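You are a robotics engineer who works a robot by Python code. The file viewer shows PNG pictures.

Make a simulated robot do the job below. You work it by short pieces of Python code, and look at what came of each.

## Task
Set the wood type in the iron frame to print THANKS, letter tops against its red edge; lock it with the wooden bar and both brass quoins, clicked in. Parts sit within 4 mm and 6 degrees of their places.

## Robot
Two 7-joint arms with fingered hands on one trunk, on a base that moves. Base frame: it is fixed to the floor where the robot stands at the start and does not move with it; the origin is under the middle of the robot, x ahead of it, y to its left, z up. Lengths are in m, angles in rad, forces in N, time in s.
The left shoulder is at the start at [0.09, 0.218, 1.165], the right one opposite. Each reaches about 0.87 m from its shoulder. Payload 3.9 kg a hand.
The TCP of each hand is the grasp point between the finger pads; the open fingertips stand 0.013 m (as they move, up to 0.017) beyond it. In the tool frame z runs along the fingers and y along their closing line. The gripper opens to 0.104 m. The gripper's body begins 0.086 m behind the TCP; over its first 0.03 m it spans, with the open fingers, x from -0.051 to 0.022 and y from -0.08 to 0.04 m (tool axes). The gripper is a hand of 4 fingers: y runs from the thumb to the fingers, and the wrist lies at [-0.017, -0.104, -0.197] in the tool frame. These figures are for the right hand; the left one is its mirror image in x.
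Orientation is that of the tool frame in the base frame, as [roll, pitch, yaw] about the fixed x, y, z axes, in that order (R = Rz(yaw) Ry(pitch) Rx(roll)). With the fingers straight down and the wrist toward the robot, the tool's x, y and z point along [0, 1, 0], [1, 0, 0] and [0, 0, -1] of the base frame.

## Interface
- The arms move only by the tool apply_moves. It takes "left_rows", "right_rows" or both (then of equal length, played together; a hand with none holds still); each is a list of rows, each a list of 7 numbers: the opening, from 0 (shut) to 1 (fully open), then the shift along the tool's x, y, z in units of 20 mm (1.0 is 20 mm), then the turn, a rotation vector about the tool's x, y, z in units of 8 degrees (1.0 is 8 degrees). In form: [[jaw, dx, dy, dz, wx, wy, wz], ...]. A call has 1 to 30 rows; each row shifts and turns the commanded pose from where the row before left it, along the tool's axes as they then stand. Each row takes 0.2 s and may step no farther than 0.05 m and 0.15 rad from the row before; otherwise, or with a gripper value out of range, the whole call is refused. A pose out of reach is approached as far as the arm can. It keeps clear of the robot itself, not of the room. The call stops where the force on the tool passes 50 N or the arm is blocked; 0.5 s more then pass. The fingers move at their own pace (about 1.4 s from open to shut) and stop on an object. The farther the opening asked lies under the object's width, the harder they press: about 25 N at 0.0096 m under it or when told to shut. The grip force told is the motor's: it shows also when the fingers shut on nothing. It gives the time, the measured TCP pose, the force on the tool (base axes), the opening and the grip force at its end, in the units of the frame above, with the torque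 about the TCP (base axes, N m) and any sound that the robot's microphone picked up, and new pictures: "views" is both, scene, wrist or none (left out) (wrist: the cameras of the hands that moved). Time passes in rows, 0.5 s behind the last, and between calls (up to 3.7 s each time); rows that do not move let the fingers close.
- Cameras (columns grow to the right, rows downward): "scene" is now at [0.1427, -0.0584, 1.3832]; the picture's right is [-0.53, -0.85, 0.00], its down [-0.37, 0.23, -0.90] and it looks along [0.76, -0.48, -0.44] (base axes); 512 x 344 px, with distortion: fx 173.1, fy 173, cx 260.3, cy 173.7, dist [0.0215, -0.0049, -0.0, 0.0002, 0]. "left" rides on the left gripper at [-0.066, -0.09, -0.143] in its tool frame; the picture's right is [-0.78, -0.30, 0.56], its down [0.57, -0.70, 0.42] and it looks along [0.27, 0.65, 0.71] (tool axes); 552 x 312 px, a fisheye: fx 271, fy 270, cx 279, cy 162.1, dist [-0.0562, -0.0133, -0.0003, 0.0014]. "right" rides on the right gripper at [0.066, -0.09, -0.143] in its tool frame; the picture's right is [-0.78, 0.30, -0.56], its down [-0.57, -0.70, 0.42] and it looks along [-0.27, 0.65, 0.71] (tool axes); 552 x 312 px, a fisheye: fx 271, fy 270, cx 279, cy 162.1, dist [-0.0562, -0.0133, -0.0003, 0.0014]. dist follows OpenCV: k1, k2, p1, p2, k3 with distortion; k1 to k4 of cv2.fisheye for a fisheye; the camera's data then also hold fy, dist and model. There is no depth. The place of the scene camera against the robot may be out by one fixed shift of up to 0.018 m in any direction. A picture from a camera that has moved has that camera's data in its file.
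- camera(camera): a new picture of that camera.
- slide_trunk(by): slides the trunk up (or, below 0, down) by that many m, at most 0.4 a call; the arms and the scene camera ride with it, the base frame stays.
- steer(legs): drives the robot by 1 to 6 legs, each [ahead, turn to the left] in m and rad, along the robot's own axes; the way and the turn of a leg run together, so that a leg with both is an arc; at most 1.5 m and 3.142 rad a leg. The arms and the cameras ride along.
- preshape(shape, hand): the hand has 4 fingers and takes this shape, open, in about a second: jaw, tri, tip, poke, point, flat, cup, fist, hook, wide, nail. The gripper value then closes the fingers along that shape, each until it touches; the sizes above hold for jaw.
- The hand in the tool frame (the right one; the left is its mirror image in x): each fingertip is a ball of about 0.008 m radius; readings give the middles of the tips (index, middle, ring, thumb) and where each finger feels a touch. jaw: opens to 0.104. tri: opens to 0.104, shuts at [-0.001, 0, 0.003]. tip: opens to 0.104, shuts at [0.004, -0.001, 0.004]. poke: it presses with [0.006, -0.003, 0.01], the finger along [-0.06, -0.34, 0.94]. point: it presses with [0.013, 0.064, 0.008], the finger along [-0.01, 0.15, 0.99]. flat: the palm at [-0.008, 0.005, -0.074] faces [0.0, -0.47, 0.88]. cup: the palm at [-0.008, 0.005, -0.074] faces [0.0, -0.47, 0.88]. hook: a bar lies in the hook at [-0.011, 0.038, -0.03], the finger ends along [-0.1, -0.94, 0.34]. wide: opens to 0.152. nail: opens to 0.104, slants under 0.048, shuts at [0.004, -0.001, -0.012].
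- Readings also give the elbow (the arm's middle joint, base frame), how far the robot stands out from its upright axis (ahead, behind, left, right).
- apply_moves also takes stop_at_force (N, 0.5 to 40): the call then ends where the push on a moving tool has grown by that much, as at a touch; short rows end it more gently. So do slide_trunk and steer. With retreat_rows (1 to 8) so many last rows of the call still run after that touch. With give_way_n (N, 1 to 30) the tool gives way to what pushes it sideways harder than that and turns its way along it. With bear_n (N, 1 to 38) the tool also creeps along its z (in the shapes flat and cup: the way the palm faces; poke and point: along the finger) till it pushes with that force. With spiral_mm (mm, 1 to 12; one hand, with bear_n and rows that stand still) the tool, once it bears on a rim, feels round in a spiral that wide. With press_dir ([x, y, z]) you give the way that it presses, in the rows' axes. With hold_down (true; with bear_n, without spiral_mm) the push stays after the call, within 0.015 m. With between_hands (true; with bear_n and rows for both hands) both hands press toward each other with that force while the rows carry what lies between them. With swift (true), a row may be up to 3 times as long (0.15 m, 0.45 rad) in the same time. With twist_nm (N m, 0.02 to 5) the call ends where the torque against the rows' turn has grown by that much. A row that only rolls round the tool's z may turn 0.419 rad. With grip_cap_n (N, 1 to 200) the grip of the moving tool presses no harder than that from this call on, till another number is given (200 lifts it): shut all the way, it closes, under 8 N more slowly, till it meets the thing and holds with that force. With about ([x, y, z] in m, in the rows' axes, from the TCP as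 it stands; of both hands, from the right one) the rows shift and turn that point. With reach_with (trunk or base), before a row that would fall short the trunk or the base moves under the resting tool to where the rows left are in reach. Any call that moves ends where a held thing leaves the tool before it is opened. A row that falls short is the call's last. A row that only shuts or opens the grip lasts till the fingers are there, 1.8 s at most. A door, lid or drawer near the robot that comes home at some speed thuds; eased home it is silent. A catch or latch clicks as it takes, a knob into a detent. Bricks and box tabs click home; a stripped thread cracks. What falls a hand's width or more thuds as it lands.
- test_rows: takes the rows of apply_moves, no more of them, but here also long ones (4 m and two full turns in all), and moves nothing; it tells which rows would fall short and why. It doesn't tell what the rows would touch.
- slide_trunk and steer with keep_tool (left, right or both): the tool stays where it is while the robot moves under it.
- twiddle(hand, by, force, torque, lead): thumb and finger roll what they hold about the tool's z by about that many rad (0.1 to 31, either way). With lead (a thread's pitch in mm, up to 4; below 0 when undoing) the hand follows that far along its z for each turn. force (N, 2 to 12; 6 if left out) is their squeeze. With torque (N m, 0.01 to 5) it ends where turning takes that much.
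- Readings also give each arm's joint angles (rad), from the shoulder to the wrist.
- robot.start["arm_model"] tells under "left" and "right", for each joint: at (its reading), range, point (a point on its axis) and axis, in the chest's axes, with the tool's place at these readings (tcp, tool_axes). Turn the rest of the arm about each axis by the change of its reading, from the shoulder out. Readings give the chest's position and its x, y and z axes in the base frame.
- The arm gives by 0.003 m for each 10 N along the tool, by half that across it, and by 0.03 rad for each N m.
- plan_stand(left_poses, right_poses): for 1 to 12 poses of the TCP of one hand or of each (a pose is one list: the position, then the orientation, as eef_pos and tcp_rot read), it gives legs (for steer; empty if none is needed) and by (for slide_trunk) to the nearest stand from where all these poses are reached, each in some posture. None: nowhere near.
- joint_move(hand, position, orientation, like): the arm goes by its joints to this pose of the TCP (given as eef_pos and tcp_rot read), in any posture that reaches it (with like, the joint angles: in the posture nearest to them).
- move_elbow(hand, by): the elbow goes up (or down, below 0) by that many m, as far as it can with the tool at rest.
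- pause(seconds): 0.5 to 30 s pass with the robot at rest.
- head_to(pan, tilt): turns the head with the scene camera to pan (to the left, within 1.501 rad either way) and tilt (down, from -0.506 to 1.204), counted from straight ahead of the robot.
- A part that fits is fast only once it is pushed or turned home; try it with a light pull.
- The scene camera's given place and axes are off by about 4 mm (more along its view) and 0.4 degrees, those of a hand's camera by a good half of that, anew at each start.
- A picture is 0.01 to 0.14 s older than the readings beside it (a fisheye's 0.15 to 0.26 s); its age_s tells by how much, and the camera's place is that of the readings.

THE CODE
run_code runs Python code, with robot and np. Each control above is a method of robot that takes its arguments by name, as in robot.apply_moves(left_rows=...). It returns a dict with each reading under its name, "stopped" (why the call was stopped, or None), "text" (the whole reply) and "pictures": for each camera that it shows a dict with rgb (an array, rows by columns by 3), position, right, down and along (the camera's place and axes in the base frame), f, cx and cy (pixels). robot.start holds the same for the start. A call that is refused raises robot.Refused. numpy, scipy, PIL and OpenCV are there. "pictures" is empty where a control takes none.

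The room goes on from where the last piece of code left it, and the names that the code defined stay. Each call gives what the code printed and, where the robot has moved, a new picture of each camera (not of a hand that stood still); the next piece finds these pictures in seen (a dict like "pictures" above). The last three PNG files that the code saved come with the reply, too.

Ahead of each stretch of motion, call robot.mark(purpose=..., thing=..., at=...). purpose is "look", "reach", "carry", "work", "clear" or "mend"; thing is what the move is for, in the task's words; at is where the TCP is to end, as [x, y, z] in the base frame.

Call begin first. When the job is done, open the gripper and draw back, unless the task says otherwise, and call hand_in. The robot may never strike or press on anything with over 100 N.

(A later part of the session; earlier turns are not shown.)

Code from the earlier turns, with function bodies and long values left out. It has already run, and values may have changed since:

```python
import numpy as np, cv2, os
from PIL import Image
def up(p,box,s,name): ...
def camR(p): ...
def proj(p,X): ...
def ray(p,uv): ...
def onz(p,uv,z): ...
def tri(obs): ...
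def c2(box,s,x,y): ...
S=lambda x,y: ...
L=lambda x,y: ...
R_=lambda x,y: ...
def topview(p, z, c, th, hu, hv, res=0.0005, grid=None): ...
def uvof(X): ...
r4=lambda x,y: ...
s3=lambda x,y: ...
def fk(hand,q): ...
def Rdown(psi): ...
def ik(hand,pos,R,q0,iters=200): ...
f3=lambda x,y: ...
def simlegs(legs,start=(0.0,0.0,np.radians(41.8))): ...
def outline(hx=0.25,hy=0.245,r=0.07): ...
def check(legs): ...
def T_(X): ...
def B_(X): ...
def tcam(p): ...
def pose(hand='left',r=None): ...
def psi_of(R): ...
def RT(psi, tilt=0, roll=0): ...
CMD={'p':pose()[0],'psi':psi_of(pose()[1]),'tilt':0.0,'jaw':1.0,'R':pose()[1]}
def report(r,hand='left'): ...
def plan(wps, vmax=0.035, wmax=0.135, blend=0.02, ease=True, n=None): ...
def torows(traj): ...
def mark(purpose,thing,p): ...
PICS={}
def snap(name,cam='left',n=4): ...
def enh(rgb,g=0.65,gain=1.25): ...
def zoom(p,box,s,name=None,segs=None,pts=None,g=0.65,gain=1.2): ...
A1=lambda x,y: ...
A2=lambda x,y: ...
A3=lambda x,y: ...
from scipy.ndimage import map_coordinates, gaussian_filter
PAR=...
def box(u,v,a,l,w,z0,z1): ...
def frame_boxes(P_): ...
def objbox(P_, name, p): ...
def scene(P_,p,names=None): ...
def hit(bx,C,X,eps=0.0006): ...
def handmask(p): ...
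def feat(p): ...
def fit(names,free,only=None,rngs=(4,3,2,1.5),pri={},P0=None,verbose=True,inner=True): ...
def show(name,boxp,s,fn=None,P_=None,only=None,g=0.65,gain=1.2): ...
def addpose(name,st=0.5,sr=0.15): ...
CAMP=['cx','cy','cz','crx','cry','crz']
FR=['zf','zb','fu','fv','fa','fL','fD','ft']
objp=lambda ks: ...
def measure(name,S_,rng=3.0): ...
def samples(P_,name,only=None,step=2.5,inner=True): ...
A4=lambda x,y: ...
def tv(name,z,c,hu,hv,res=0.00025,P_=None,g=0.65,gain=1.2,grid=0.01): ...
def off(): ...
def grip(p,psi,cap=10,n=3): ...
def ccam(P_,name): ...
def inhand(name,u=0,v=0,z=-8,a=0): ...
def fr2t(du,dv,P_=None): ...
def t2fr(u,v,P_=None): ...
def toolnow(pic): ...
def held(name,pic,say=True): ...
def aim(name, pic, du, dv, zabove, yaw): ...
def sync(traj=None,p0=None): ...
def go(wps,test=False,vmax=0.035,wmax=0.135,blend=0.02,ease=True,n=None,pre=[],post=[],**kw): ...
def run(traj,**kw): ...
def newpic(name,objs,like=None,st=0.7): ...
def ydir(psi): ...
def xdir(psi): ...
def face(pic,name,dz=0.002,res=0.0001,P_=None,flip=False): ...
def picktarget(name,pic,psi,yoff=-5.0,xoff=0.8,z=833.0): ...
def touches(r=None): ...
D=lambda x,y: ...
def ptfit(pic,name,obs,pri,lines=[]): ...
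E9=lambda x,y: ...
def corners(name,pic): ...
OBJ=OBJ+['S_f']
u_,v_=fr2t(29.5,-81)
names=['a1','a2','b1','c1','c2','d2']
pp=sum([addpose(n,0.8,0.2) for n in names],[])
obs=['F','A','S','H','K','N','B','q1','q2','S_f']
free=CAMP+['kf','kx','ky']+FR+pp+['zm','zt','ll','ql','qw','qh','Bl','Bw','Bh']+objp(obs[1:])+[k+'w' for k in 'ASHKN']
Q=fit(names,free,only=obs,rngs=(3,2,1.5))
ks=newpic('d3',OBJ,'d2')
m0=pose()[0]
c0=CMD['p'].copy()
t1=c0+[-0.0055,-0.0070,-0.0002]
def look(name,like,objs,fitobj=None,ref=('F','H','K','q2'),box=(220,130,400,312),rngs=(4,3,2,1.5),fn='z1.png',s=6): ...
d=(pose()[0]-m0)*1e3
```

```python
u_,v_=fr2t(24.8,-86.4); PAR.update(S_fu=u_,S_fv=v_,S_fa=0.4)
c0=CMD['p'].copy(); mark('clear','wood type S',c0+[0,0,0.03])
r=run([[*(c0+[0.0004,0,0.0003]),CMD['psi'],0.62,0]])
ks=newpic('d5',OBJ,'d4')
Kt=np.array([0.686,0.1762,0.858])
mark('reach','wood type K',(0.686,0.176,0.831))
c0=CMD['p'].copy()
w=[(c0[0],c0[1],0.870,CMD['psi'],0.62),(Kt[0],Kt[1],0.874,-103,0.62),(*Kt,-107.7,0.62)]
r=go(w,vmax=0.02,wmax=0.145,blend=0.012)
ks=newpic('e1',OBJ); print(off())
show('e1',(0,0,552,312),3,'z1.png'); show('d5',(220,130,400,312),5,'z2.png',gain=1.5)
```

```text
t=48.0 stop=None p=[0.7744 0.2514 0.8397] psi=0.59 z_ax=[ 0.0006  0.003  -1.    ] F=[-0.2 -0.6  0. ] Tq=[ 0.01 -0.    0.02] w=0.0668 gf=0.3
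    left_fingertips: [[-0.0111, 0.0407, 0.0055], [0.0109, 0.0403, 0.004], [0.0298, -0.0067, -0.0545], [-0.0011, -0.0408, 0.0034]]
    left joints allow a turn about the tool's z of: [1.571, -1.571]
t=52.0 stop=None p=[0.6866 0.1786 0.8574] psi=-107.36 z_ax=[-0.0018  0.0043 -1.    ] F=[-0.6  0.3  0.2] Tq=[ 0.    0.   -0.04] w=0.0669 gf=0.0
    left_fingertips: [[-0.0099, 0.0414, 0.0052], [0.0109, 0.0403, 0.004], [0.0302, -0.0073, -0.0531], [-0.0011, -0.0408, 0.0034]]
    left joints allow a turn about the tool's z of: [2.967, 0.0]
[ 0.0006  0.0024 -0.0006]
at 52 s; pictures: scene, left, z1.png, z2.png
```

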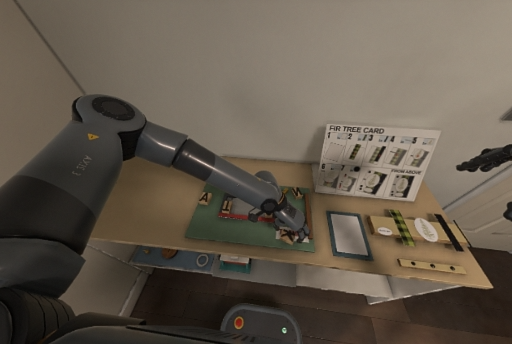

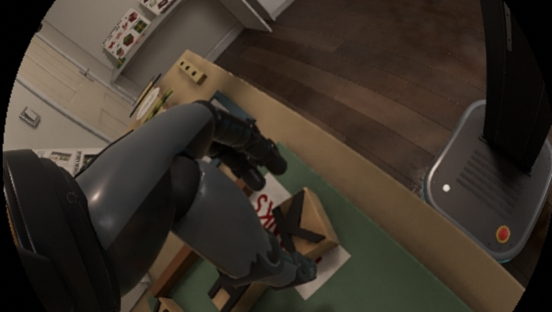

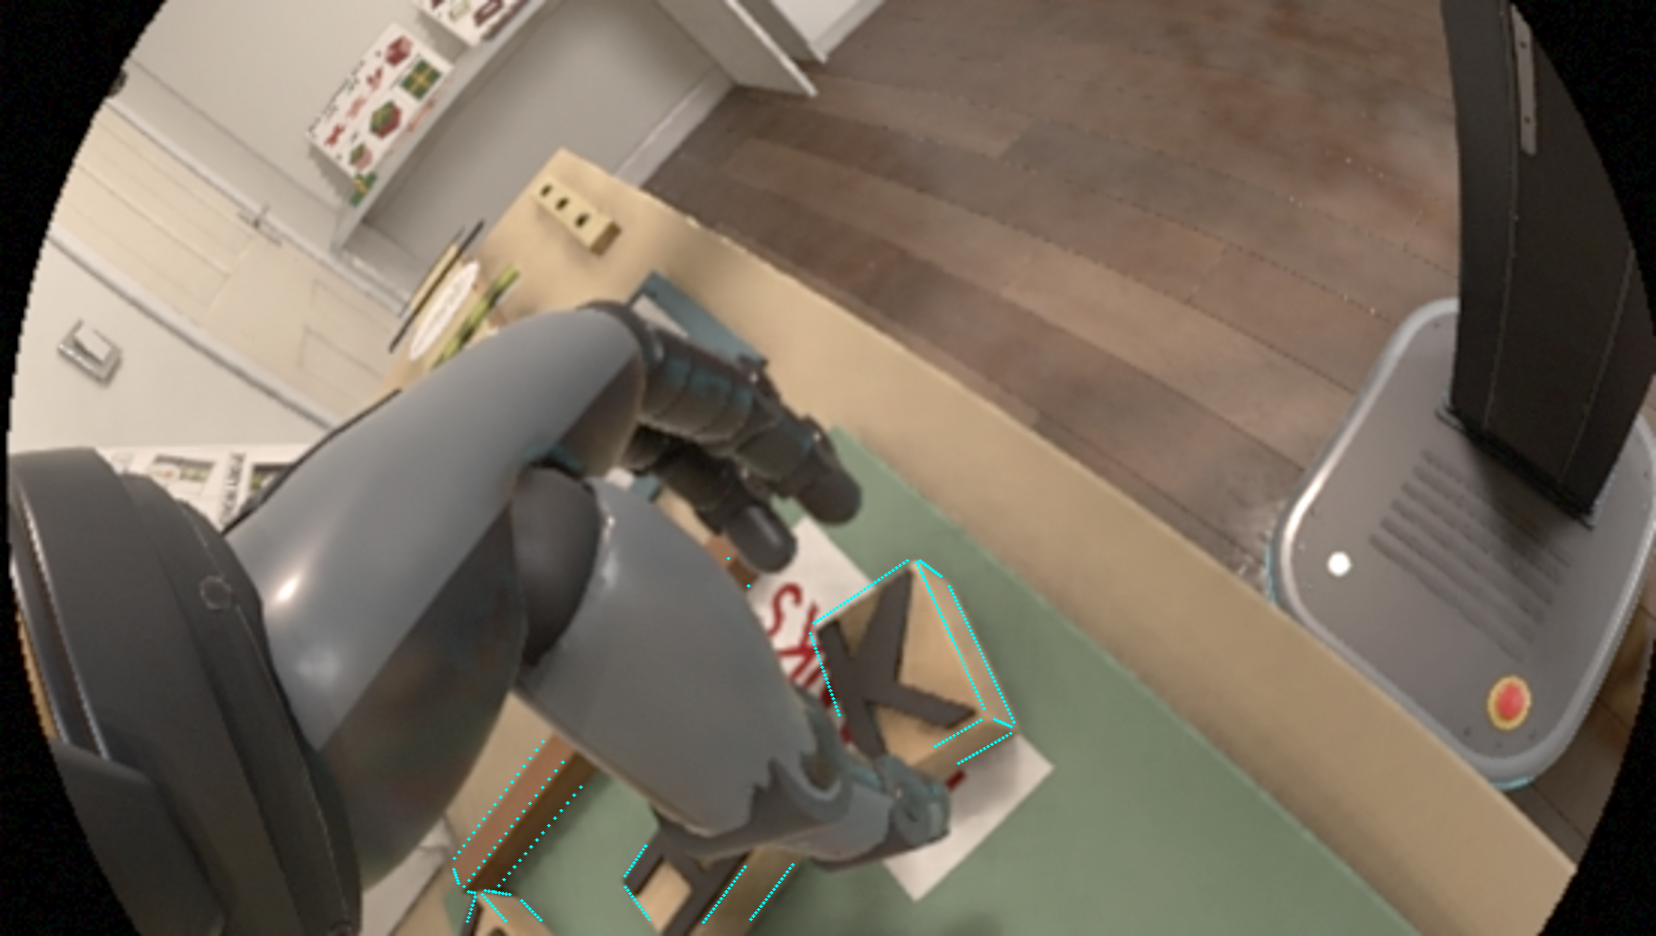

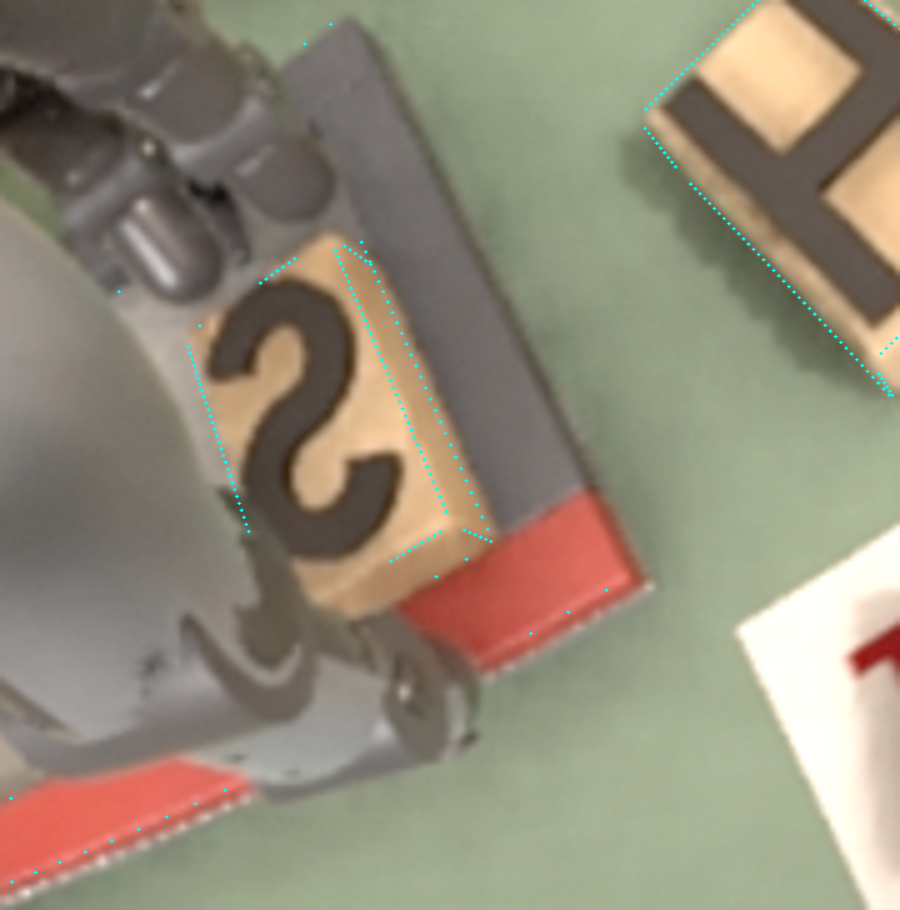

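```python
GLY={}; REL=0.0018
def mkglyph(k,pic,name):
    q=ccam(PAR,pic); c,R,h=objbox(PAR,name,q); res=0.0001
    us=np.arange(-0.027,0.027,res); vs=np.arange(-h[1]-0.002,h[1]+0.002,res); uu,vv=np.meshgrid(us,vs,indexing='ij')
    X=c+np.c_[uu.ravel(),vv.ravel(),np.full(uu.size,h[2])]@R.T
    uv=proj(q,X).astype(np.float32).reshape(*uu.shape,2)
    im=cv2.remap(PICS[pic]['rgb'].astype(np.float32),uv[...,0],uv[...,1],cv2.INTER_CUBIC)
    hm=cv2.remap(handmask(PICS[pic]),uv[...,0],uv[...,1],cv2.INTER_NEAREST)
    y=gaussian_filter(im[...,0],3); ins=(np.abs(uu)<h[0]-0.001)&(np.abs(vv)<h[1]-0.001)&(hm==0)
    lo,hi=np.percentile(y[ins],12),np.percentile(y[ins],80); th=(lo+hi)/2
    cs,_=cv2.findContours((y<th).astype(np.uint8),cv2.RETR_LIST,cv2.CHAIN_APPROX_NONE)
    gy=np.gradient(gaussian_filter(y,4)); out=[]; C=(q['position']-c)@R
    for cn in cs:
        for j,i in cn[::9,0]:
            if hm[i,j] or abs(us[i])>h[0]-0.0017 or abs(vs[j])>h[1]-0.0015: continue
            n=np.array([gy[0][i,j],gy[1][i,j]]); m=np.linalg.norm(n)
            if m<(hi-lo)/45: continue
            n/=m; P0=np.array([us[i],vs[j],h[2]])
            if n@(C-P0)[:2]<0: P0=P0+(C-P0)*REL/(C[2]-h[2])
            out.append([P0[0],P0[1],n[0],n[1]])
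    GLY[k]=np.array(out); return len(out)
_samples=samples; _measure=measure
def samples(P_,name,only=None,step=2.5,inner=True):
    out=_samples(P_,name,only,step,inner); q=ccam(P_,name); sc=scene(P_,q); C=q['position']; m=handmask(PICS[name])
    for n,(c,R,h) in sc.items():
        k=n.partition('_')[0]
        if k not in GLY or (only and n not in only): continue
        g=GLY[k]; Cl=(C-c)@R; away=((Cl[:2]-g[:,:2])*g[:,2:]).sum(1)<0
        Pl=np.c_[g[:,:2],h[2]+REL*away]; X=c+Pl@R.T; uv=proj(q,X)
        tg=proj(q,X+np.c_[-g[:,3],g[:,2],0*g[:,0]]@R.T*1e-4)-uv; tg/=np.linalg.norm(tg,axis=1)[:,None]; nr=np.c_[-tg[:,1],tg[:,0]]
        nr*=np.sign(((proj(q,X+np.c_[g[:,2:],0*g[:,0]]@R.T*1e-4)-uv)*nr).sum(1))[:,None]
        ok=(uv[:,0]>4)&(uv[:,0]<m.shape[1]-5)&(uv[:,1]>4)&(uv[:,1]<m.shape[0]-5)&((X-C)@q['along']>0.02)
        ok[ok]&=m[np.round(uv[ok,1]).astype(int),np.round(uv[ok,0]).astype(int)]==0
        for n2,b2 in sc.items():
            if n2!=n: ok&=~hit(b2,C,X)
        if ok.any(): out.append(dict(n=n,L=Pl[ok]/h,uv=uv[ok],nr=nr[ok],glyph=True))
    return out
def measure(name,S_,rng=3.0):
    out=_measure(name,[s for s in S_ if not s.get('glyph')],rng); im=feat(PICS[name]); ts=np.arange(-rng-0.5,rng+0.51,0.25); tt=ts[2:-2]
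    for s in S_:
        if not s.get('glyph'): continue
        pts=s['uv'][:,None,:]+ts[None,:,None]*s['nr'][:,None,:]
        pr=np.stack([map_coordinates(im[...,c],[pts[...,1],pts[...,0]],order=1,mode='nearest') for c in range(3)],-1)
        f=pr[...,0]-0.5*pr[...,2]; g=f[:,4:]-f[:,:-4]; i=np.argmax(g*np.exp(-0.5*(tt/rng)**2),1); ar=np.arange(len(i))
        for _ in range(3):
            i=np.clip(i,1,len(tt)-2); i=i+(g[ar,i+1]>g[ar,i])*1-((g[ar,i-1]>g[ar,i])&(g[ar,i-1]>g[ar,i+1]))*1
        ok=(i>1)&(i<len(tt)-2); i=np.clip(i,2,len(tt)-3); y0,y1,y2=g[ar,i-2],g[ar,i],g[ar,i+2]; den=y0-2*y1+y2
        o=tt[i]+np.clip(0.5*(y0-y2)/np.where(den<-1e-6,den,-1e-6),-1,1)*0.5; ok&=y1>7
        if ok.any(): out.append(dict(n=s['n'],L=s['L'][ok],m=s['uv'][ok]+o[ok,None]*s['nr'][ok],nr=s['nr'][ok],w=np.full(ok.sum(),1/np.sqrt(max(1,ok.sum()/50)))))
    return out
PAR.update(fit(['a2'],objp(['T']),only=['T'],rngs=(3,2,1.5)))
Sf_now={k:PAR[k] for k in objp(['S_f'])}; PAR.update(S_fu=779.65,S_fv=259.54,S_fa=0.9)
print(mkglyph('S','d2','S_f'),mkglyph('K','c1','K'),mkglyph('H','d2','H'),mkglyph('A','b1','A'),mkglyph('T','a2','T'))
PAR.update(Sf_now)
PAR.update(fit(['d5'],addpose('d5'),only=['F','H','K','q2'],rngs=(3,2,1.5)))
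PAR.update(fit(['d5'],objp(['S_f']),only=['S_f'],rngs=(3,2,1.5))); print(t2fr(PAR['S_fu'],PAR['S_fv']))
PAR.update(fit(['e1'],addpose('e1'),only=['H','K','B'],rngs=(3,2,1.5)))
Image.fromarray(np.hstack([show('d5',(240,150,350,280),7,gain=1.5),show('e1',(250,160,360,290),7,gain=1.5)])).save('z1.png')
Image.fromarray(np.hstack([show('d2',(360,120,470,220),7,gain=1.5),show('c2',(300,120,410,220),7,gain=1.5)])).save('z2.png')
```

```text
Tu=708.09(0.09) Tv=522.09(0.09) Ta=0.16(0.29)
rms [(52, 0.39)]
120 105 136 161 110
d5:x=-1.55(0.05) d5:y=1.27(0.03) d5:z=-0.75(0.12) d5:rx=-0.01(0.08) d5:ry=0.20(0.06) d5:rz=0.11(0.02)
rms [(473, 0.57)]
S_fu=775.73(0.07) S_fv=253.44(0.06) S_fa=0.55(0.26)
rms [(155, 0.46)]
[ 25.4648 -85.9281]
e1:x=-0.46(0.08) e1:y=-1.19(0.15) e1:z=0.13(0.23) e1:rx=-0.30(0.09) e1:ry=-0.11(0.09) e1:rz=0.38(0.07)
rms [(240, 0.68)]
at 52 s; pictures: z1.png, z2.png
```

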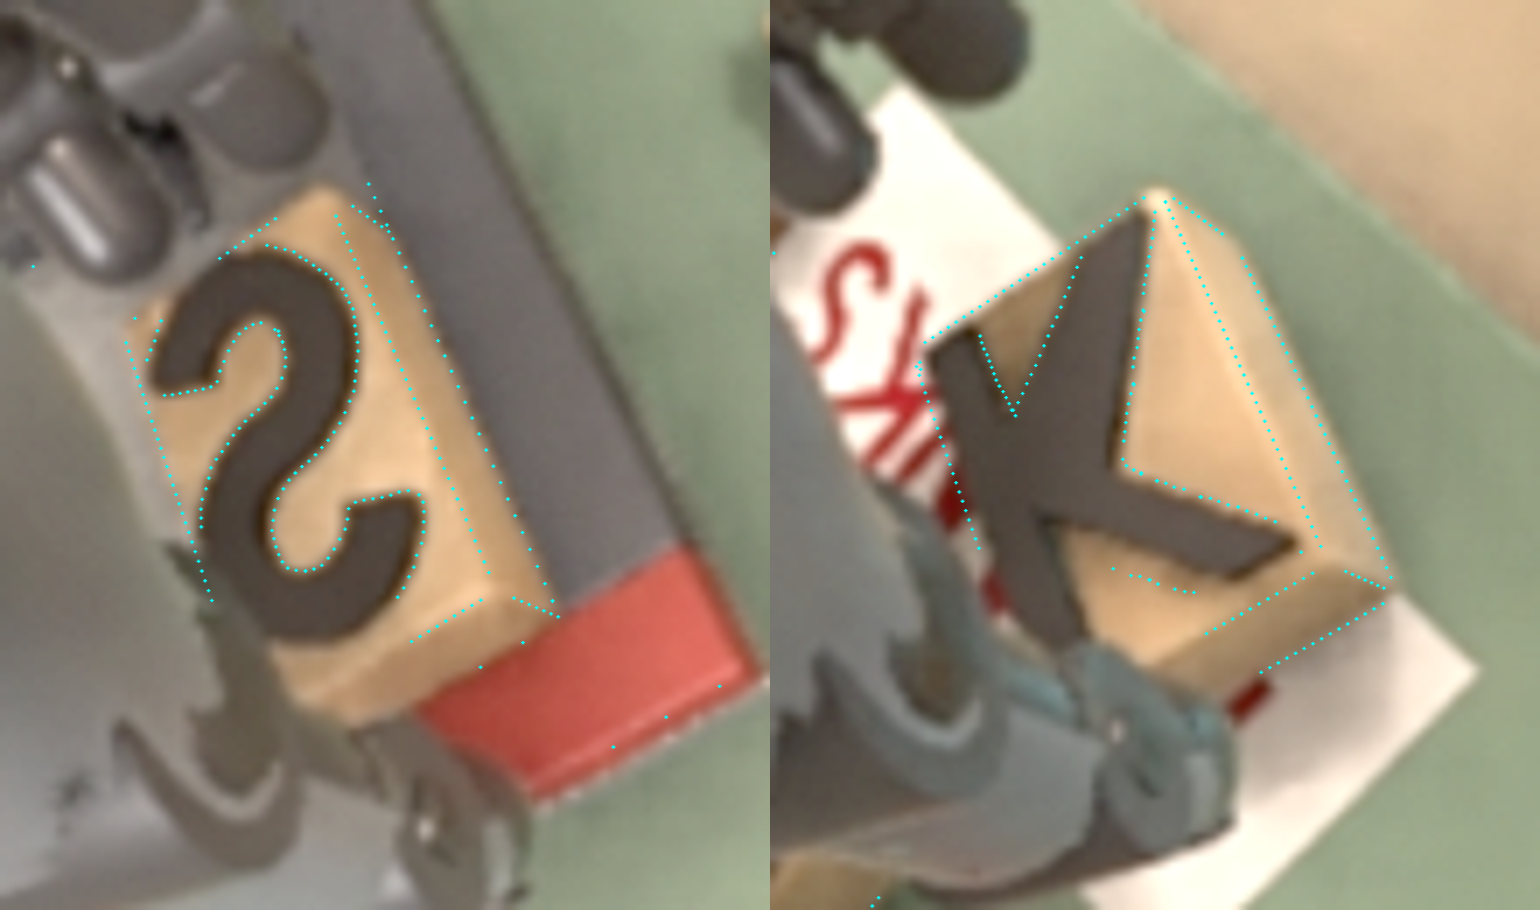

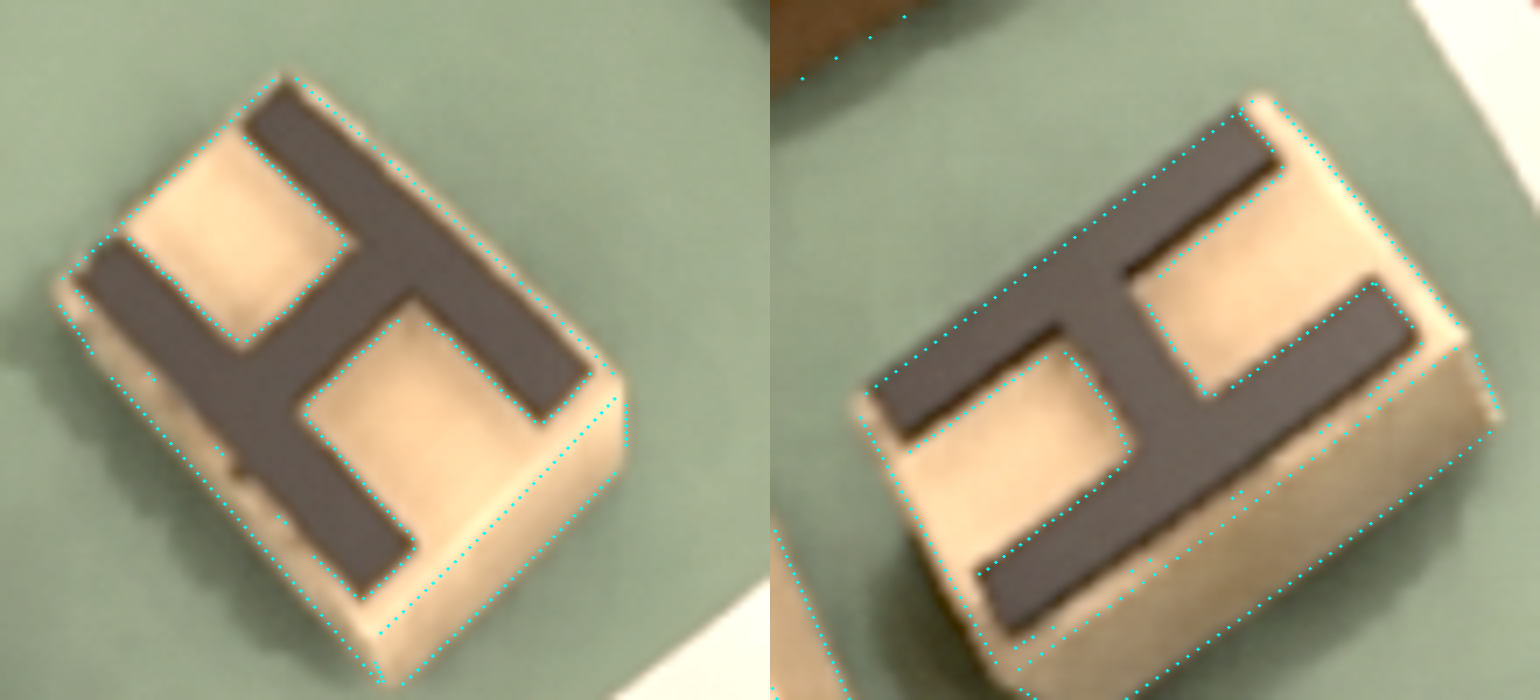

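```python
import inspect
GZ=0.0
def mkglyph(k,pic,name,P_=None):
    P_=P_ or PAR
    q=ccam(P_,pic); c,R,h=objbox(P_,name,q); res=0.0001; zb_=h[2]+GZ
    us=np.arange(-0.027,0.027,res); vs=np.arange(-h[1]-0.002,h[1]+0.002,res); uu,vv=np.meshgrid(us,vs,indexing='ij')
    X=c+np.c_[uu.ravel(),vv.ravel(),np.full(uu.size,zb_)]@R.T
    uv=proj(q,X).astype(np.float32).reshape(*uu.shape,2)
    im=cv2.remap(PICS[pic]['rgb'].astype(np.float32),uv[...,0],uv[...,1],cv2.INTER_CUBIC)
    hm=cv2.remap(handmask(PICS[pic]),uv[...,0],uv[...,1],cv2.INTER_NEAREST)
    y=gaussian_filter(im[...,0]-0.8*im[...,2],3); ins=(np.abs(uu)<h[0]-0.001)&(np.abs(vv)<h[1]-0.001)&(hm==0)
    lo,hi=np.percentile(y[ins],12),np.percentile(y[ins],78); th=(lo+hi)/2
    cs,_=cv2.findContours((y<th).astype(np.uint8),cv2.RETR_LIST,cv2.CHAIN_APPROX_NONE)
    gy=np.gradient(gaussian_filter(y,4)); out=[]; C=(q['position']-c)@R
    for cn in cs:
        for j,i in cn[::9,0]:
            if hm[i,j] or abs(us[i])>h[0]-0.002 or abs(vs[j])>h[1]-0.002: continue
            n=np.array([gy[0][i,j],gy[1][i,j]]); m=np.linalg.norm(n)
            if m<(hi-lo)/36: continue
            n/=m; P0=np.array([us[i],vs[j],zb_])
            if n@(C-P0)[:2]<0: P0=P0+(C-P0)*REL/(C[2]-zb_)
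            out.append([P0[0],P0[1],n[0],n[1]])
    GLY[k]=np.array(out); return len(out)
def gsamples(P_,name,only=None):
    out=[]; q=ccam(P_,name); sc=scene(P_,q); C=q['position']; m=handmask(PICS[name])
    for n,(c,R,h) in sc.items():
        k=n.partition('_')[0]
        if k not in GLY or (only and n not in only): continue
        g=GLY[k]; Cl=(C-c)@R; away=((Cl[:2]-g[:,:2])*g[:,2:]).sum(1)<0
        Pl=np.c_[g[:,:2],h[2]+GZ+REL*away]; X=c+Pl@R.T; uv=proj(q,X)
        tg=proj(q,X+np.c_[-g[:,3],g[:,2],0*g[:,0]]@R.T*1e-4)-uv; tg/=np.linalg.norm(tg,axis=1)[:,None]; nr=np.c_[-tg[:,1],tg[:,0]]
        nr*=np.sign(((proj(q,X+np.c_[g[:,2:],0*g[:,0]]@R.T*1e-4)-uv)*nr).sum(1))[:,None]
        ok=(uv[:,0]>4)&(uv[:,0]<m.shape[1]-5)&(uv[:,1]>4)&(uv[:,1]<m.shape[0]-5)&((X-C)@q['along']>0.02)
        ok[ok]&=m[np.round(uv[ok,1]).astype(int),np.round(uv[ok,0]).astype(int)]==0
        for n2,b2 in sc.items():
            if n2!=n: ok&=~hit(b2,C,X)
        if ok.any(): out.append(dict(n=n,L=Pl[ok]/h,uv=uv[ok],nr=nr[ok],glyph=True))
    return out
def samples(P_,name,only=None,step=2.5,inner=True): return _samples(P_,name,only,step,inner)+gsamples(P_,name,only)
PS=dict(PAR); PS.update(S_fu=779.65,S_fv=259.54,S_fa=0.9)
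def gres(pic,name):
    q=ccam(PAR,pic); c,R,h=objbox(PAR,name,q); s=measure(pic,gsamples(PAR,pic,[name]),2.5)[0]
    e=((proj(q,c+(s['L']*h)@R.T)-s['m'])*s['nr']).sum(1); return np.mean(np.abs(e)),np.mean(e)
for GZ in (0,0.0005,0.001,0.0015,0.002):
    for REL in (0.001,0.0018,0.0026):
        mkglyph('S','d2','S_f',PS);mkglyph('K','c1','K');mkglyph('H','d2','H')
        rs=[gres(*a) for a in (('c2','H'),('c1','H'),('d2','K'),('c1','S'),('d2','H'),('c1','K'))]
        print(GZ,REL,np.round([x[0] for x in rs],2),np.round([x[1] for x in rs],2))
```

```text
0 0.001 [1.01 0.8  0.73 0.3  0.2  0.2 ] [-0.28 -0.18  0.55 -0.04  0.06 -0.11]
0 0.0018 [0.78 0.62 0.55 0.28 0.2  0.2 ] [-0.17 -0.13  0.34 -0.07  0.06 -0.11]
0 0.0026 [0.56 0.47 0.39 0.27 0.2  0.2 ] [-0.06 -0.07  0.16 -0.11  0.06 -0.11]
0.0005 0.001 [0.8  0.64 0.63 0.26 0.19 0.23] [-0.25 -0.14  0.46 -0.04  0.03 -0.07]
0.0005 0.0018 [0.55 0.47 0.5  0.24 0.19 0.23] [-0.15 -0.09  0.29 -0.08  0.03 -0.07]
0.0005 0.0026 [0.4  0.39 0.35 0.24 0.19 0.23] [-0.03 -0.03  0.08 -0.12  0.03 -0.07]
0.001 0.001 [0.59 0.5  0.51 0.22 0.18 0.21] [-0.22 -0.11  0.33 -0.05  0.03 -0.11]
0.001 0.0018 [0.4  0.4  0.36 0.22 0.18 0.21] [-0.1  -0.06  0.14 -0.1   0.03 -0.11]
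0.001 0.0026 [0.33 0.38 0.28 0.23 0.18 0.21] [ 0.   -0.   -0.04 -0.14  0.03 -0.11]
0.0015 0.001 [0.5  0.46 0.45 0.23 0.21 0.2 ] [-0.17 -0.07  0.27 -0.06  0.02 -0.12]
0.0015 0.0018 [0.41 0.41 0.33 0.23 0.21 0.2 ] [-0.06 -0.01  0.05 -0.1   0.02 -0.12]
0.0015 0.0026 [0.43 0.43 0.35 0.25 0.21 0.2 ] [ 0.05  0.03 -0.15 -0.14  0.02 -0.12]
0.002 0.001 [0.56 0.49 0.34 0.23 0.21 0.21] [-0.12 -0.04  0.11 -0.07  0.02 -0.13]
0.002 0.0018 [0.52 0.48 0.29 0.24 0.21 0.21] [-0.01  0.01 -0.07 -0.11  0.02 -0.13]
0.002 0.0026 [0.72 0.55 0.46 0.27 0.21 0.21] [ 0.1   0.07 -0.3  -0.16  0.02 -0.13]
at 52 s; pictures: none, as the robot has not moved
```

```python
GZ,REL=0.001,0.0026
print(mkglyph('S','d2','S_f',PS),mkglyph('K','c1','K'),mkglyph('H','d2','H'),mkglyph('A','b1','A'),mkglyph('T','a2','T'))
PAR.update(fit(['d5'],addpose('d5'),only=['F','H','K','q2'],rngs=(3,2,1.5)))
PAR.update(fit(['d5'],objp(['S_f']),only=['S_f'],rngs=(3,2,1.5))); print(t2fr(PAR['S_fu'],PAR['S_fv']))
PAR.update(fit(['e1'],addpose('e1'),only=['H','K','B'],rngs=(3,2,1.5)))
tg=picktarget('K','e1',-107.7,-0.5,0.6,831.3); print(tg,pose()[0]); tc=tg-off()*0.7
r=go([(tc[0],tc[1],0.850,-107.9,0.62),(*tc,-107.9,0.62)],vmax=0.007,blend=0.005,stop_at_force=3)
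print(pose()[0]-tg)
if not r['stopped']:
    r=grip(CMD['p'],CMD['psi'],cap=10)
    ks=newpic('e2',OBJ,'e1'); show('e2',(220,130,400,312),6,'z1.png',gain=1.5)
```

```text
111 87 113 151 90
d5:x=-1.47(0.04) d5:y=1.29(0.03) d5:z=-0.86(0.11) d5:rx=-0.06(0.07) d5:ry=0.18(0.06) d5:rz=0.09(0.02)
rms [(456, 0.49)]
S_fu=775.67(0.07) S_fv=253.35(0.06) S_fa=0.61(0.26)
rms [(147, 0.48)]
[ 25.4036 -86.0194]
e1:x=0.10(0.07) e1:y=-1.42(0.14) e1:z=0.42(0.22) e1:rx=-0.00(0.09) e1:ry=0.12(0.08) e1:rz=0.04(0.06)
rms [(232, 0.5)]
[0.6853 0.1776 0.8309] [0.6866 0.1786 0.8574]
t=53.9 stop=None p=[0.6859 0.1772 0.8315] psi=-107.93 z_ax=[ 0.0002  0.0037 -1.    ] F=[-1.1 -0.2  0.2] Tq=[ 0.01 -0.01 -0.01] w=0.0669 gf=0.1
    left_fingertips: [[-0.0099, 0.0414, 0.0052], [0.0109, 0.0403, 0.004], [0.0302, -0.0073, -0.0531], [-0.0011, -0.0408, 0.0034]]
    left joints allow a turn about the tool's z of: [2.967, 0.0]
[ 0.0007 -0.0004  0.0006]
t=55.2 stop=None p=[0.6858 0.177  0.8315] psi=-107.93 z_ax=[ 0.0002  0.0037 -1.    ] F=[ 0.2  0.4 -0.5] Tq=[-0.   -0.01  0.01] w=0.049 gf=0.0
    left_mean force: [-0.14, -0.29, 0.1]
    left_fingertips: [[-0.0112, 0.0325, 0.005], [0.0109, 0.0298, 0.0039], [0.0302, -0.0073, -0.0531], [0.0004, -0.0364, 0.0027]]
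    left_touch: [-, [0.0111, 0.0235, 0.004], -, -]
    left joints allow a turn about the tool's z of: [2.967, 0.0]
at 55 s; pictures: scene, left, z1.png
```

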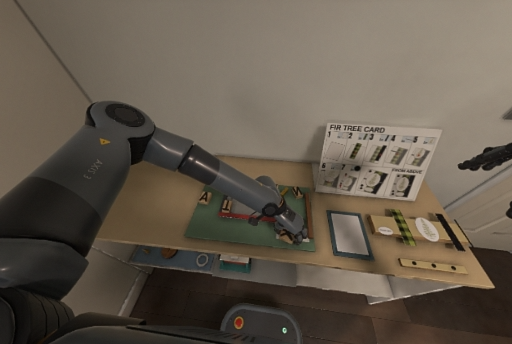

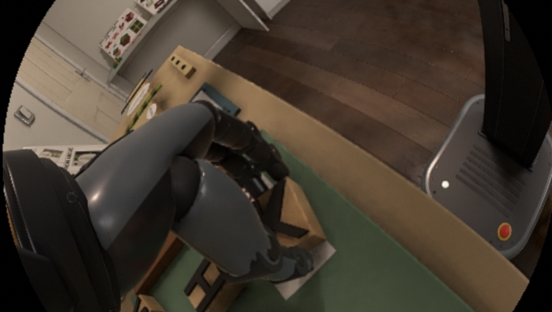

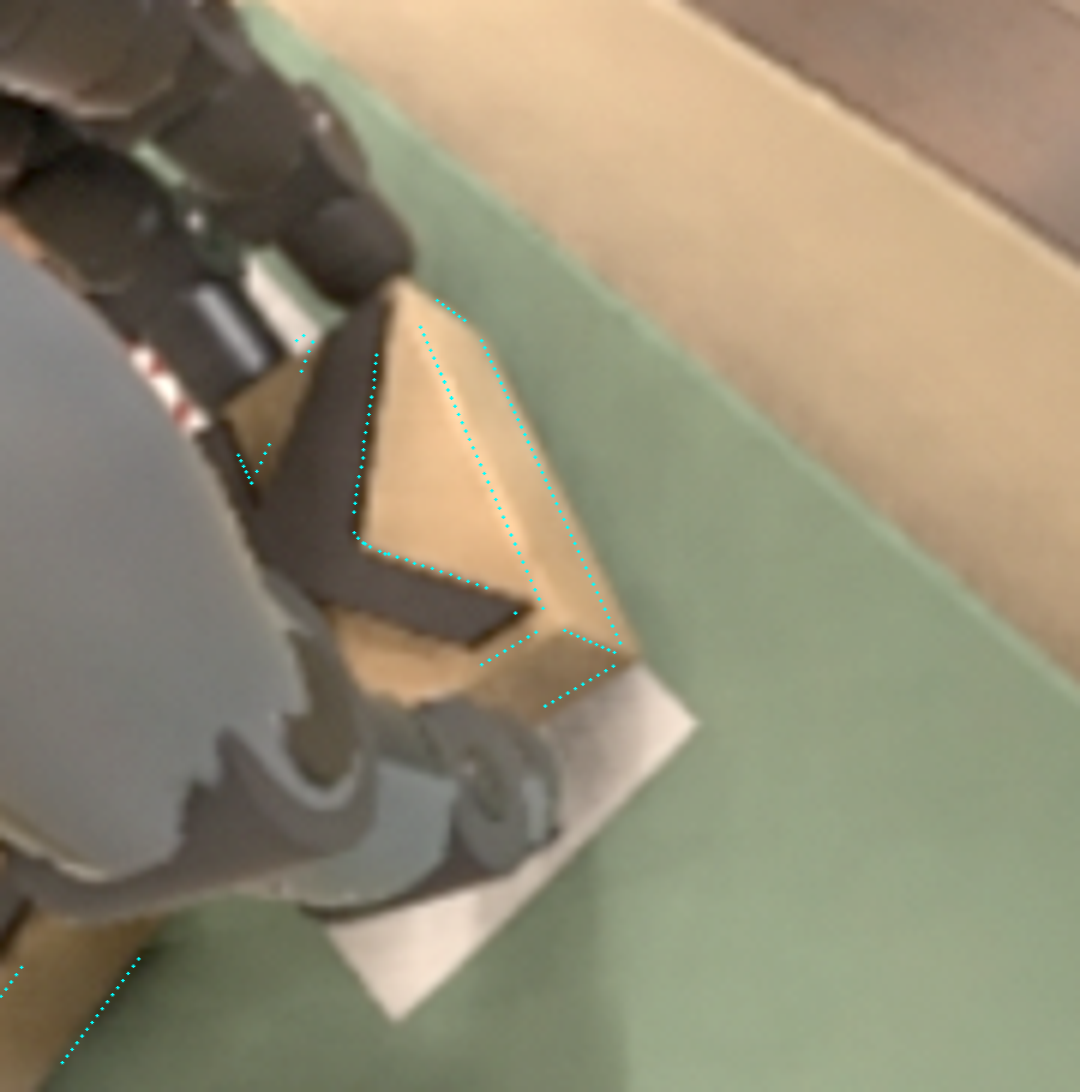

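```python
r=robot.apply_moves(left_rows=[[0,0,0,0,0,0,0]]*2,grip_cap_n=10); report(r)
```

```text
t=56.1 stop=None p=[0.6859 0.177  0.8315] psi=-107.93 z_ax=[ 0.0002  0.0037 -1.    ] F=[ 0.1 -0.1  0.6] Tq=[-0.01  0.    0.02] w=0.0424 gf=10.1
    left_mean force: [-0.11, 0.02, 0.28]
    left_fingertips: [[-0.0092, 0.0282, 0.0044], [0.0104, 0.0288, 0.0045], [0.0305, -0.0075, -0.058], [0.0, -0.0344, 0.003]]
    left_touch: [[-0.0093, 0.0222, 0.0044], [0.0105, 0.0221, 0.0045], -, [-0.0003, -0.0282, 0.0036]]
    left joints allow a turn about the tool's z of: [2.967, 0.0]
at 56 s; pictures: scene, left
```

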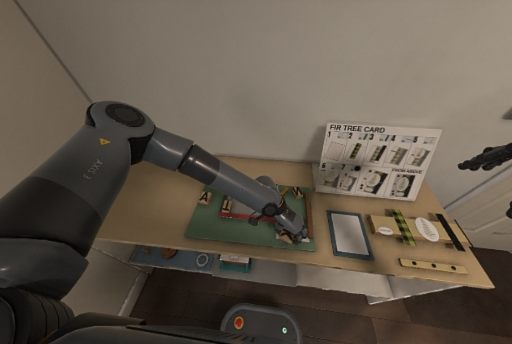

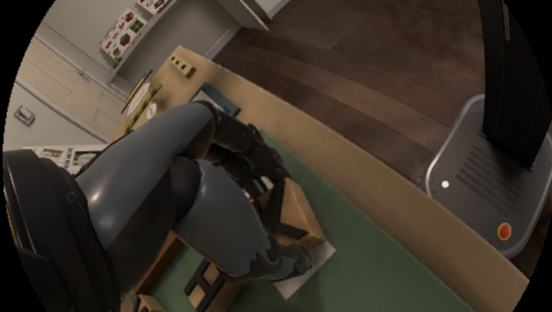

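```python
c0=CMD['p']; mark('carry','wood type K',(0.779,0.285,0.838))
w=[(c0[0],c0[1],0.872,CMD['psi'],0),(0.783,0.291,0.878,-6,0),(0.783,0.291,0.851,0.3,0)]
r=go(w,vmax=0.016,wmax=0.14,blend=0.012)
OBJ=[o for o in OBJ if o!='K']
KH=inhand('K_h',-3.,0.,-8.,180.)
ks=newpic('f1',OBJ+['K_h'],'d5')
PAR.update(fit(['f1'],ks,only=['F','H','S_f','q2','N'],rngs=(3,2,1.5)))
def handfit(name,pic,u,z,a0=0,us=0.6):
    ks=[name+k for k in 'uvzarp']
    PAR.update(fit([pic],ks,only=[name],rngs=(4,3,2,1.5),pri={name+'u':(u,us),name+'z':(z,1.0),name+'v':(0,2.5),name+'a':(a0,3),name+'r':(0,4),name+'p':(0,3)}))
    held(name,pic); corners(name,pic)
handfit('K_h','f1',-3,-8.0,180)
show('f1',(220,130,400,312),6,'z1.png',gain=1.5)
```

```text
t=60.4 stop=None p=[0.7832 0.2924 0.8514] psi=0.36 z_ax=[-0.0004  0.001  -1.    ] F=[-0.1  0.4  0.5] Tq=[-0.04  0.   -0.01] w=0.0422 gf=10.4
    left_fingertips: [[-0.0092, 0.0282, 0.0044], [0.0114, 0.0274, 0.0044], [0.0299, -0.0044, -0.0647], [0.0, -0.0344, 0.003]]
    left_touch: [[-0.0088, 0.0219, 0.0045], [0.0111, 0.0213, 0.0045], -, [0.0, -0.0273, 0.003]]
    left joints allow a turn about the tool's z of: [1.222, -1.571]
f1:x=-0.84(0.06) f1:y=0.15(0.04) f1:z=0.85(0.09) f1:rx=-0.05(0.04) f1:ry=0.18(0.06) f1:rz=-0.11(0.03)
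rms [(606, 0.54)]
K_hu=-2.32(0.36) K_hv=1.55(0.25) K_hz=-7.31(0.78) K_ha=181.86(0.37) K_hr=1.04(0.61) K_hp=-1.26(1.37)
rms [(52, 0.23)]
held K_h: frame du=30.0 dv=-45.3 bottom above floor=16.3 yaw=-178.2
(-1, 1, -1) [ 55.  -62.6] 16.0
(1, 1, -1) [  5.7 -64.2] 17.3
(-1, -1, -1) [ 53.8 -26.8] 15.4
(1, -1, -1) [  4.6 -28.4] 16.7
at 60 s; pictures: scene, left, z1.png
```

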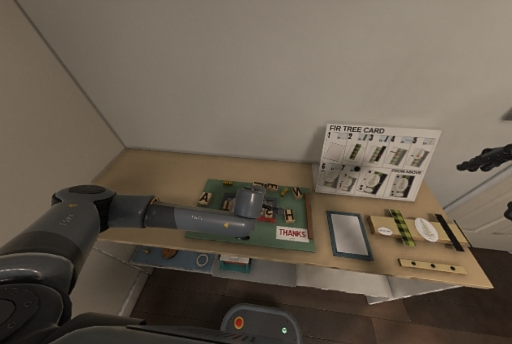

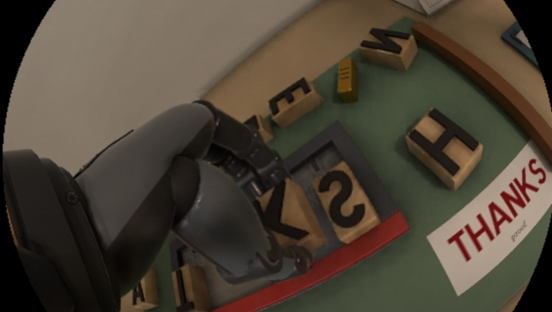

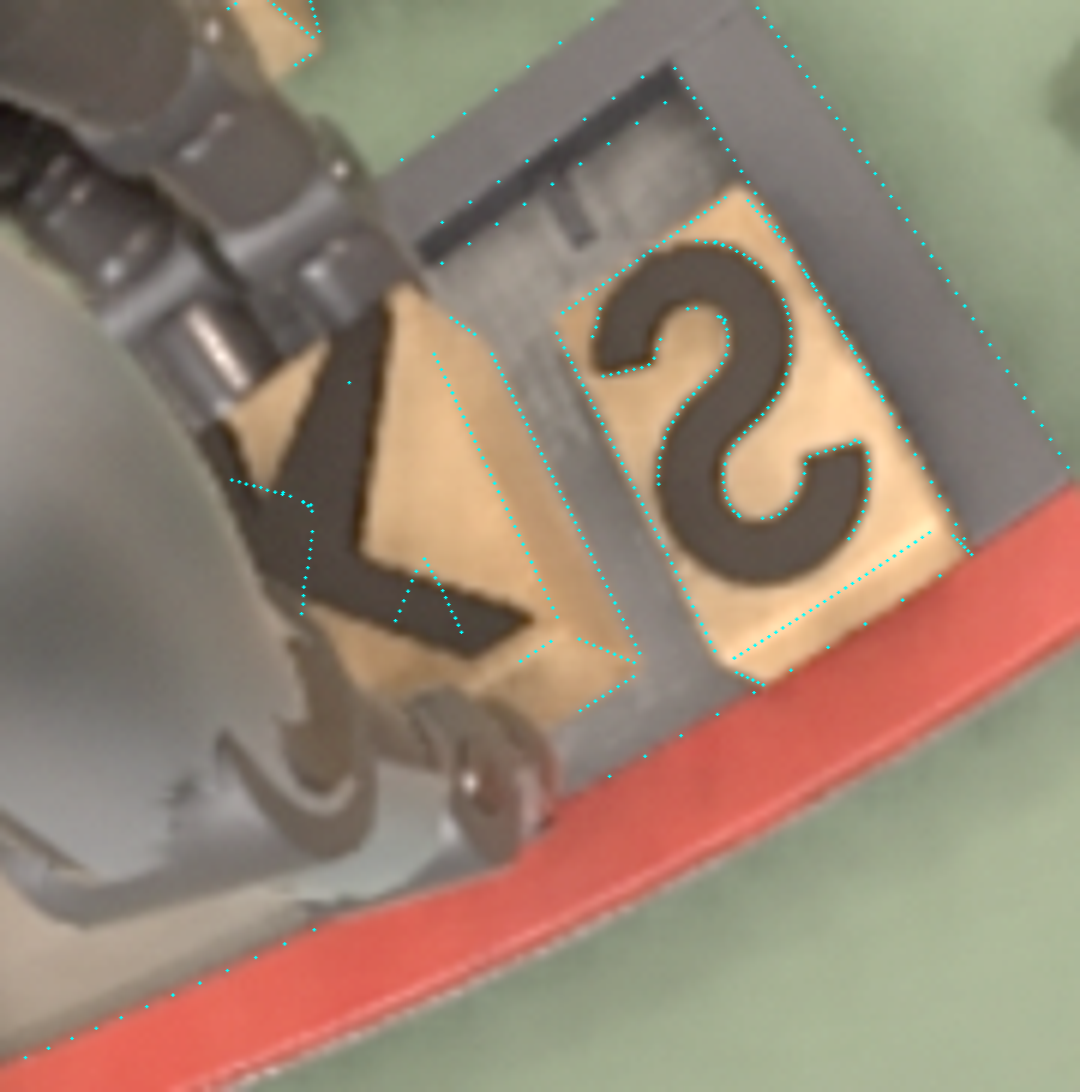

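```python
PAR['K_ha']-=180; PAR['K_hr']*=-1; PAR['K_hp']*=-1
handfit('K_h','f1',-3,-8.0,0)
PAR.update(fit(['f1'],objp(['S_f']),only=['S_f'],rngs=(2,1.5))); print(t2fr(PAR['S_fu'],PAR['S_fv']))
dvS=t2fr(PAR['S_fu'],PAR['S_fv'])[1]; dvK=dvS+(PAR['Sw']+PAR['Kw'])/2; print(dvK)
p1,ps1=aim('K_h','f1',27.8,dvK+3.2,2.6,0); print(p1,ps1,off())
pm=p1+[0.0005,0.001,0.008]
r=go([(*(pm-off()),ps1,0),(*(p1-off()),ps1,0)],vmax=0.004,blend=0.004,stop_at_force=2.5); held('K_h','f1')
```

```text
K_hu=-2.03(0.27) K_hv=1.77(0.16) K_hz=-8.11(0.41) K_ha=1.51(0.22) K_hr=-0.80(0.36) K_hp=1.33(0.47)
rms [(97, 0.38)]
held K_h: frame du=30.3 dv=-45.1 bottom above floor=15.5 yaw=1.4
(-1, 1, -1) [  5. -28.] 16.0
(1, 1, -1) [ 54.2 -26.7] 14.6
(-1, -1, -1) [  5.9 -63.8] 16.5
(1, -1, -1) [ 55.1 -62.5] 15.1
S_fu=775.70(0.06) S_fv=253.18(0.05) S_fa=0.37(0.21)
rms [(144, 0.59)]
[ 25.4329 -86.1921]
-54.48217148367094
[0.7807 0.2861 0.8385] -1.1408413871722984 [0.0002 0.0014 0.0004]
t=61.8 stop=None p=[0.7811 0.2856 0.8385] psi=-0.85 z_ax=[-0.0005  0.003  -1.    ] F=[0.1 0.2 0.2] Tq=[-0.03  0.03  0.  ] w=0.0422 gf=10.3
    left_fingertips: [[-0.0092, 0.0282, 0.0044], [0.0114, 0.0274, 0.0044], [0.0299, -0.0044, -0.0647], [0.0, -0.0344, 0.003]]
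    left_touch: [[-0.009, 0.0221, 0.0034], [0.0104, 0.0215, 0.0039], -, [-0.0003, -0.0288, 0.003]]
    left joints allow a turn about the tool's z of: [1.396, -1.571]
held K_h: frame du=28.2 dv=-51.8 bottom above floor=2.6 yaw=0.2
at 62 s; pictures: scene, left
```

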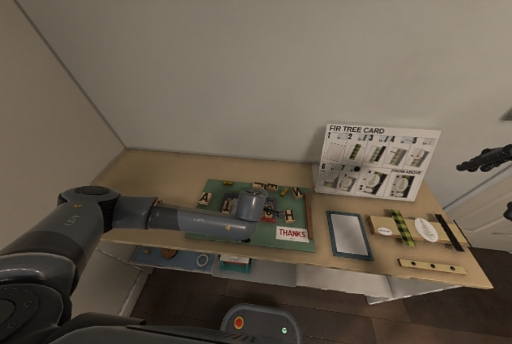

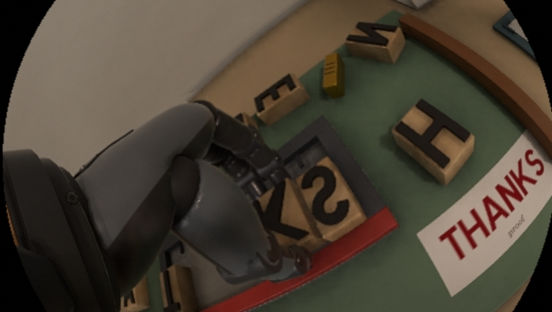

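```python
c0=CMD['p'].copy(); t1=c0+[-0.0034,-0.0036,-0.0008]
r=go([(*t1,CMD['psi'],0)],n=4,ease=False,stop_at_force=4); held('K_h','f1')
ks=newpic('f2',OBJ+['K_h'],'f1')
PAR.update(fit(['f2'],ks,only=['F','H','q2','N'],rngs=(3,2,1.5)))
PAR.update(fit(['f2'],objp(['S_f']),only=['S_f'],rngs=(2,1.5))); print(t2fr(PAR['S_fu'],PAR['S_fv']))
handfit('K_h','f2',-2.6,-8.0,1)
show('f2',(220,130,400,312),6,'z1.png',gain=1.5)
```

```text
t=62.9 stop=None p=[0.7795 0.2831 0.839 ] psi=-0.85 z_ax=[-0.0015  0.003  -1.    ] F=[1.1 0.6 2.3] Tq=[-0.03  0.11 -0.02] w=0.0422 gf=10.4
    left_fingertips: [[-0.0092, 0.0282, 0.0044], [0.0114, 0.0274, 0.0044], [0.0299, -0.0044, -0.0647], [0.0, -0.0344, 0.003]]
    left_touch: [[-0.0083, 0.0214, 0.0047], [0.0109, 0.0225, 0.004], -, [-0.0013, -0.0297, 0.0049]]
    left joints allow a turn about the tool's z of: [1.396, -1.571]
held K_h: frame du=26.5 dv=-54.3 bottom above floor=3.2 yaw=0.2
f2:x=-1.43(0.07) f2:y=1.55(0.05) f2:z=0.27(0.12) f2:rx=0.09(0.05) f2:ry=0.19(0.06) f2:rz=0.13(0.03)
rms [(396, 0.44)]
S_fu=775.77(0.06) S_fv=253.14(0.05) S_fa=0.35(0.19)
rms [(158, 0.55)]
[ 25.5015 -86.2285]
K_hu=-2.61(0.45) K_hv=0.75(0.42) K_hz=-7.83(0.65) K_ha=0.61(0.32) K_hr=-0.93(0.85) K_hp=1.33(0.66)
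rms [(46, 0.56)]
held K_h: frame du=25.3 dv=-53.9 bottom above floor=2.9 yaw=-0.4
(-1, 1, -1) [  0.6 -35.9] 3.4
(1, 1, -1) [ 49.8 -36.3] 2.0
(-1, -1, -1) [  0.3 -71.7] 3.8
(1, -1, -1) [ 49.6 -72.1] 2.4
at 63 s; pictures: scene, left, z1.png
```

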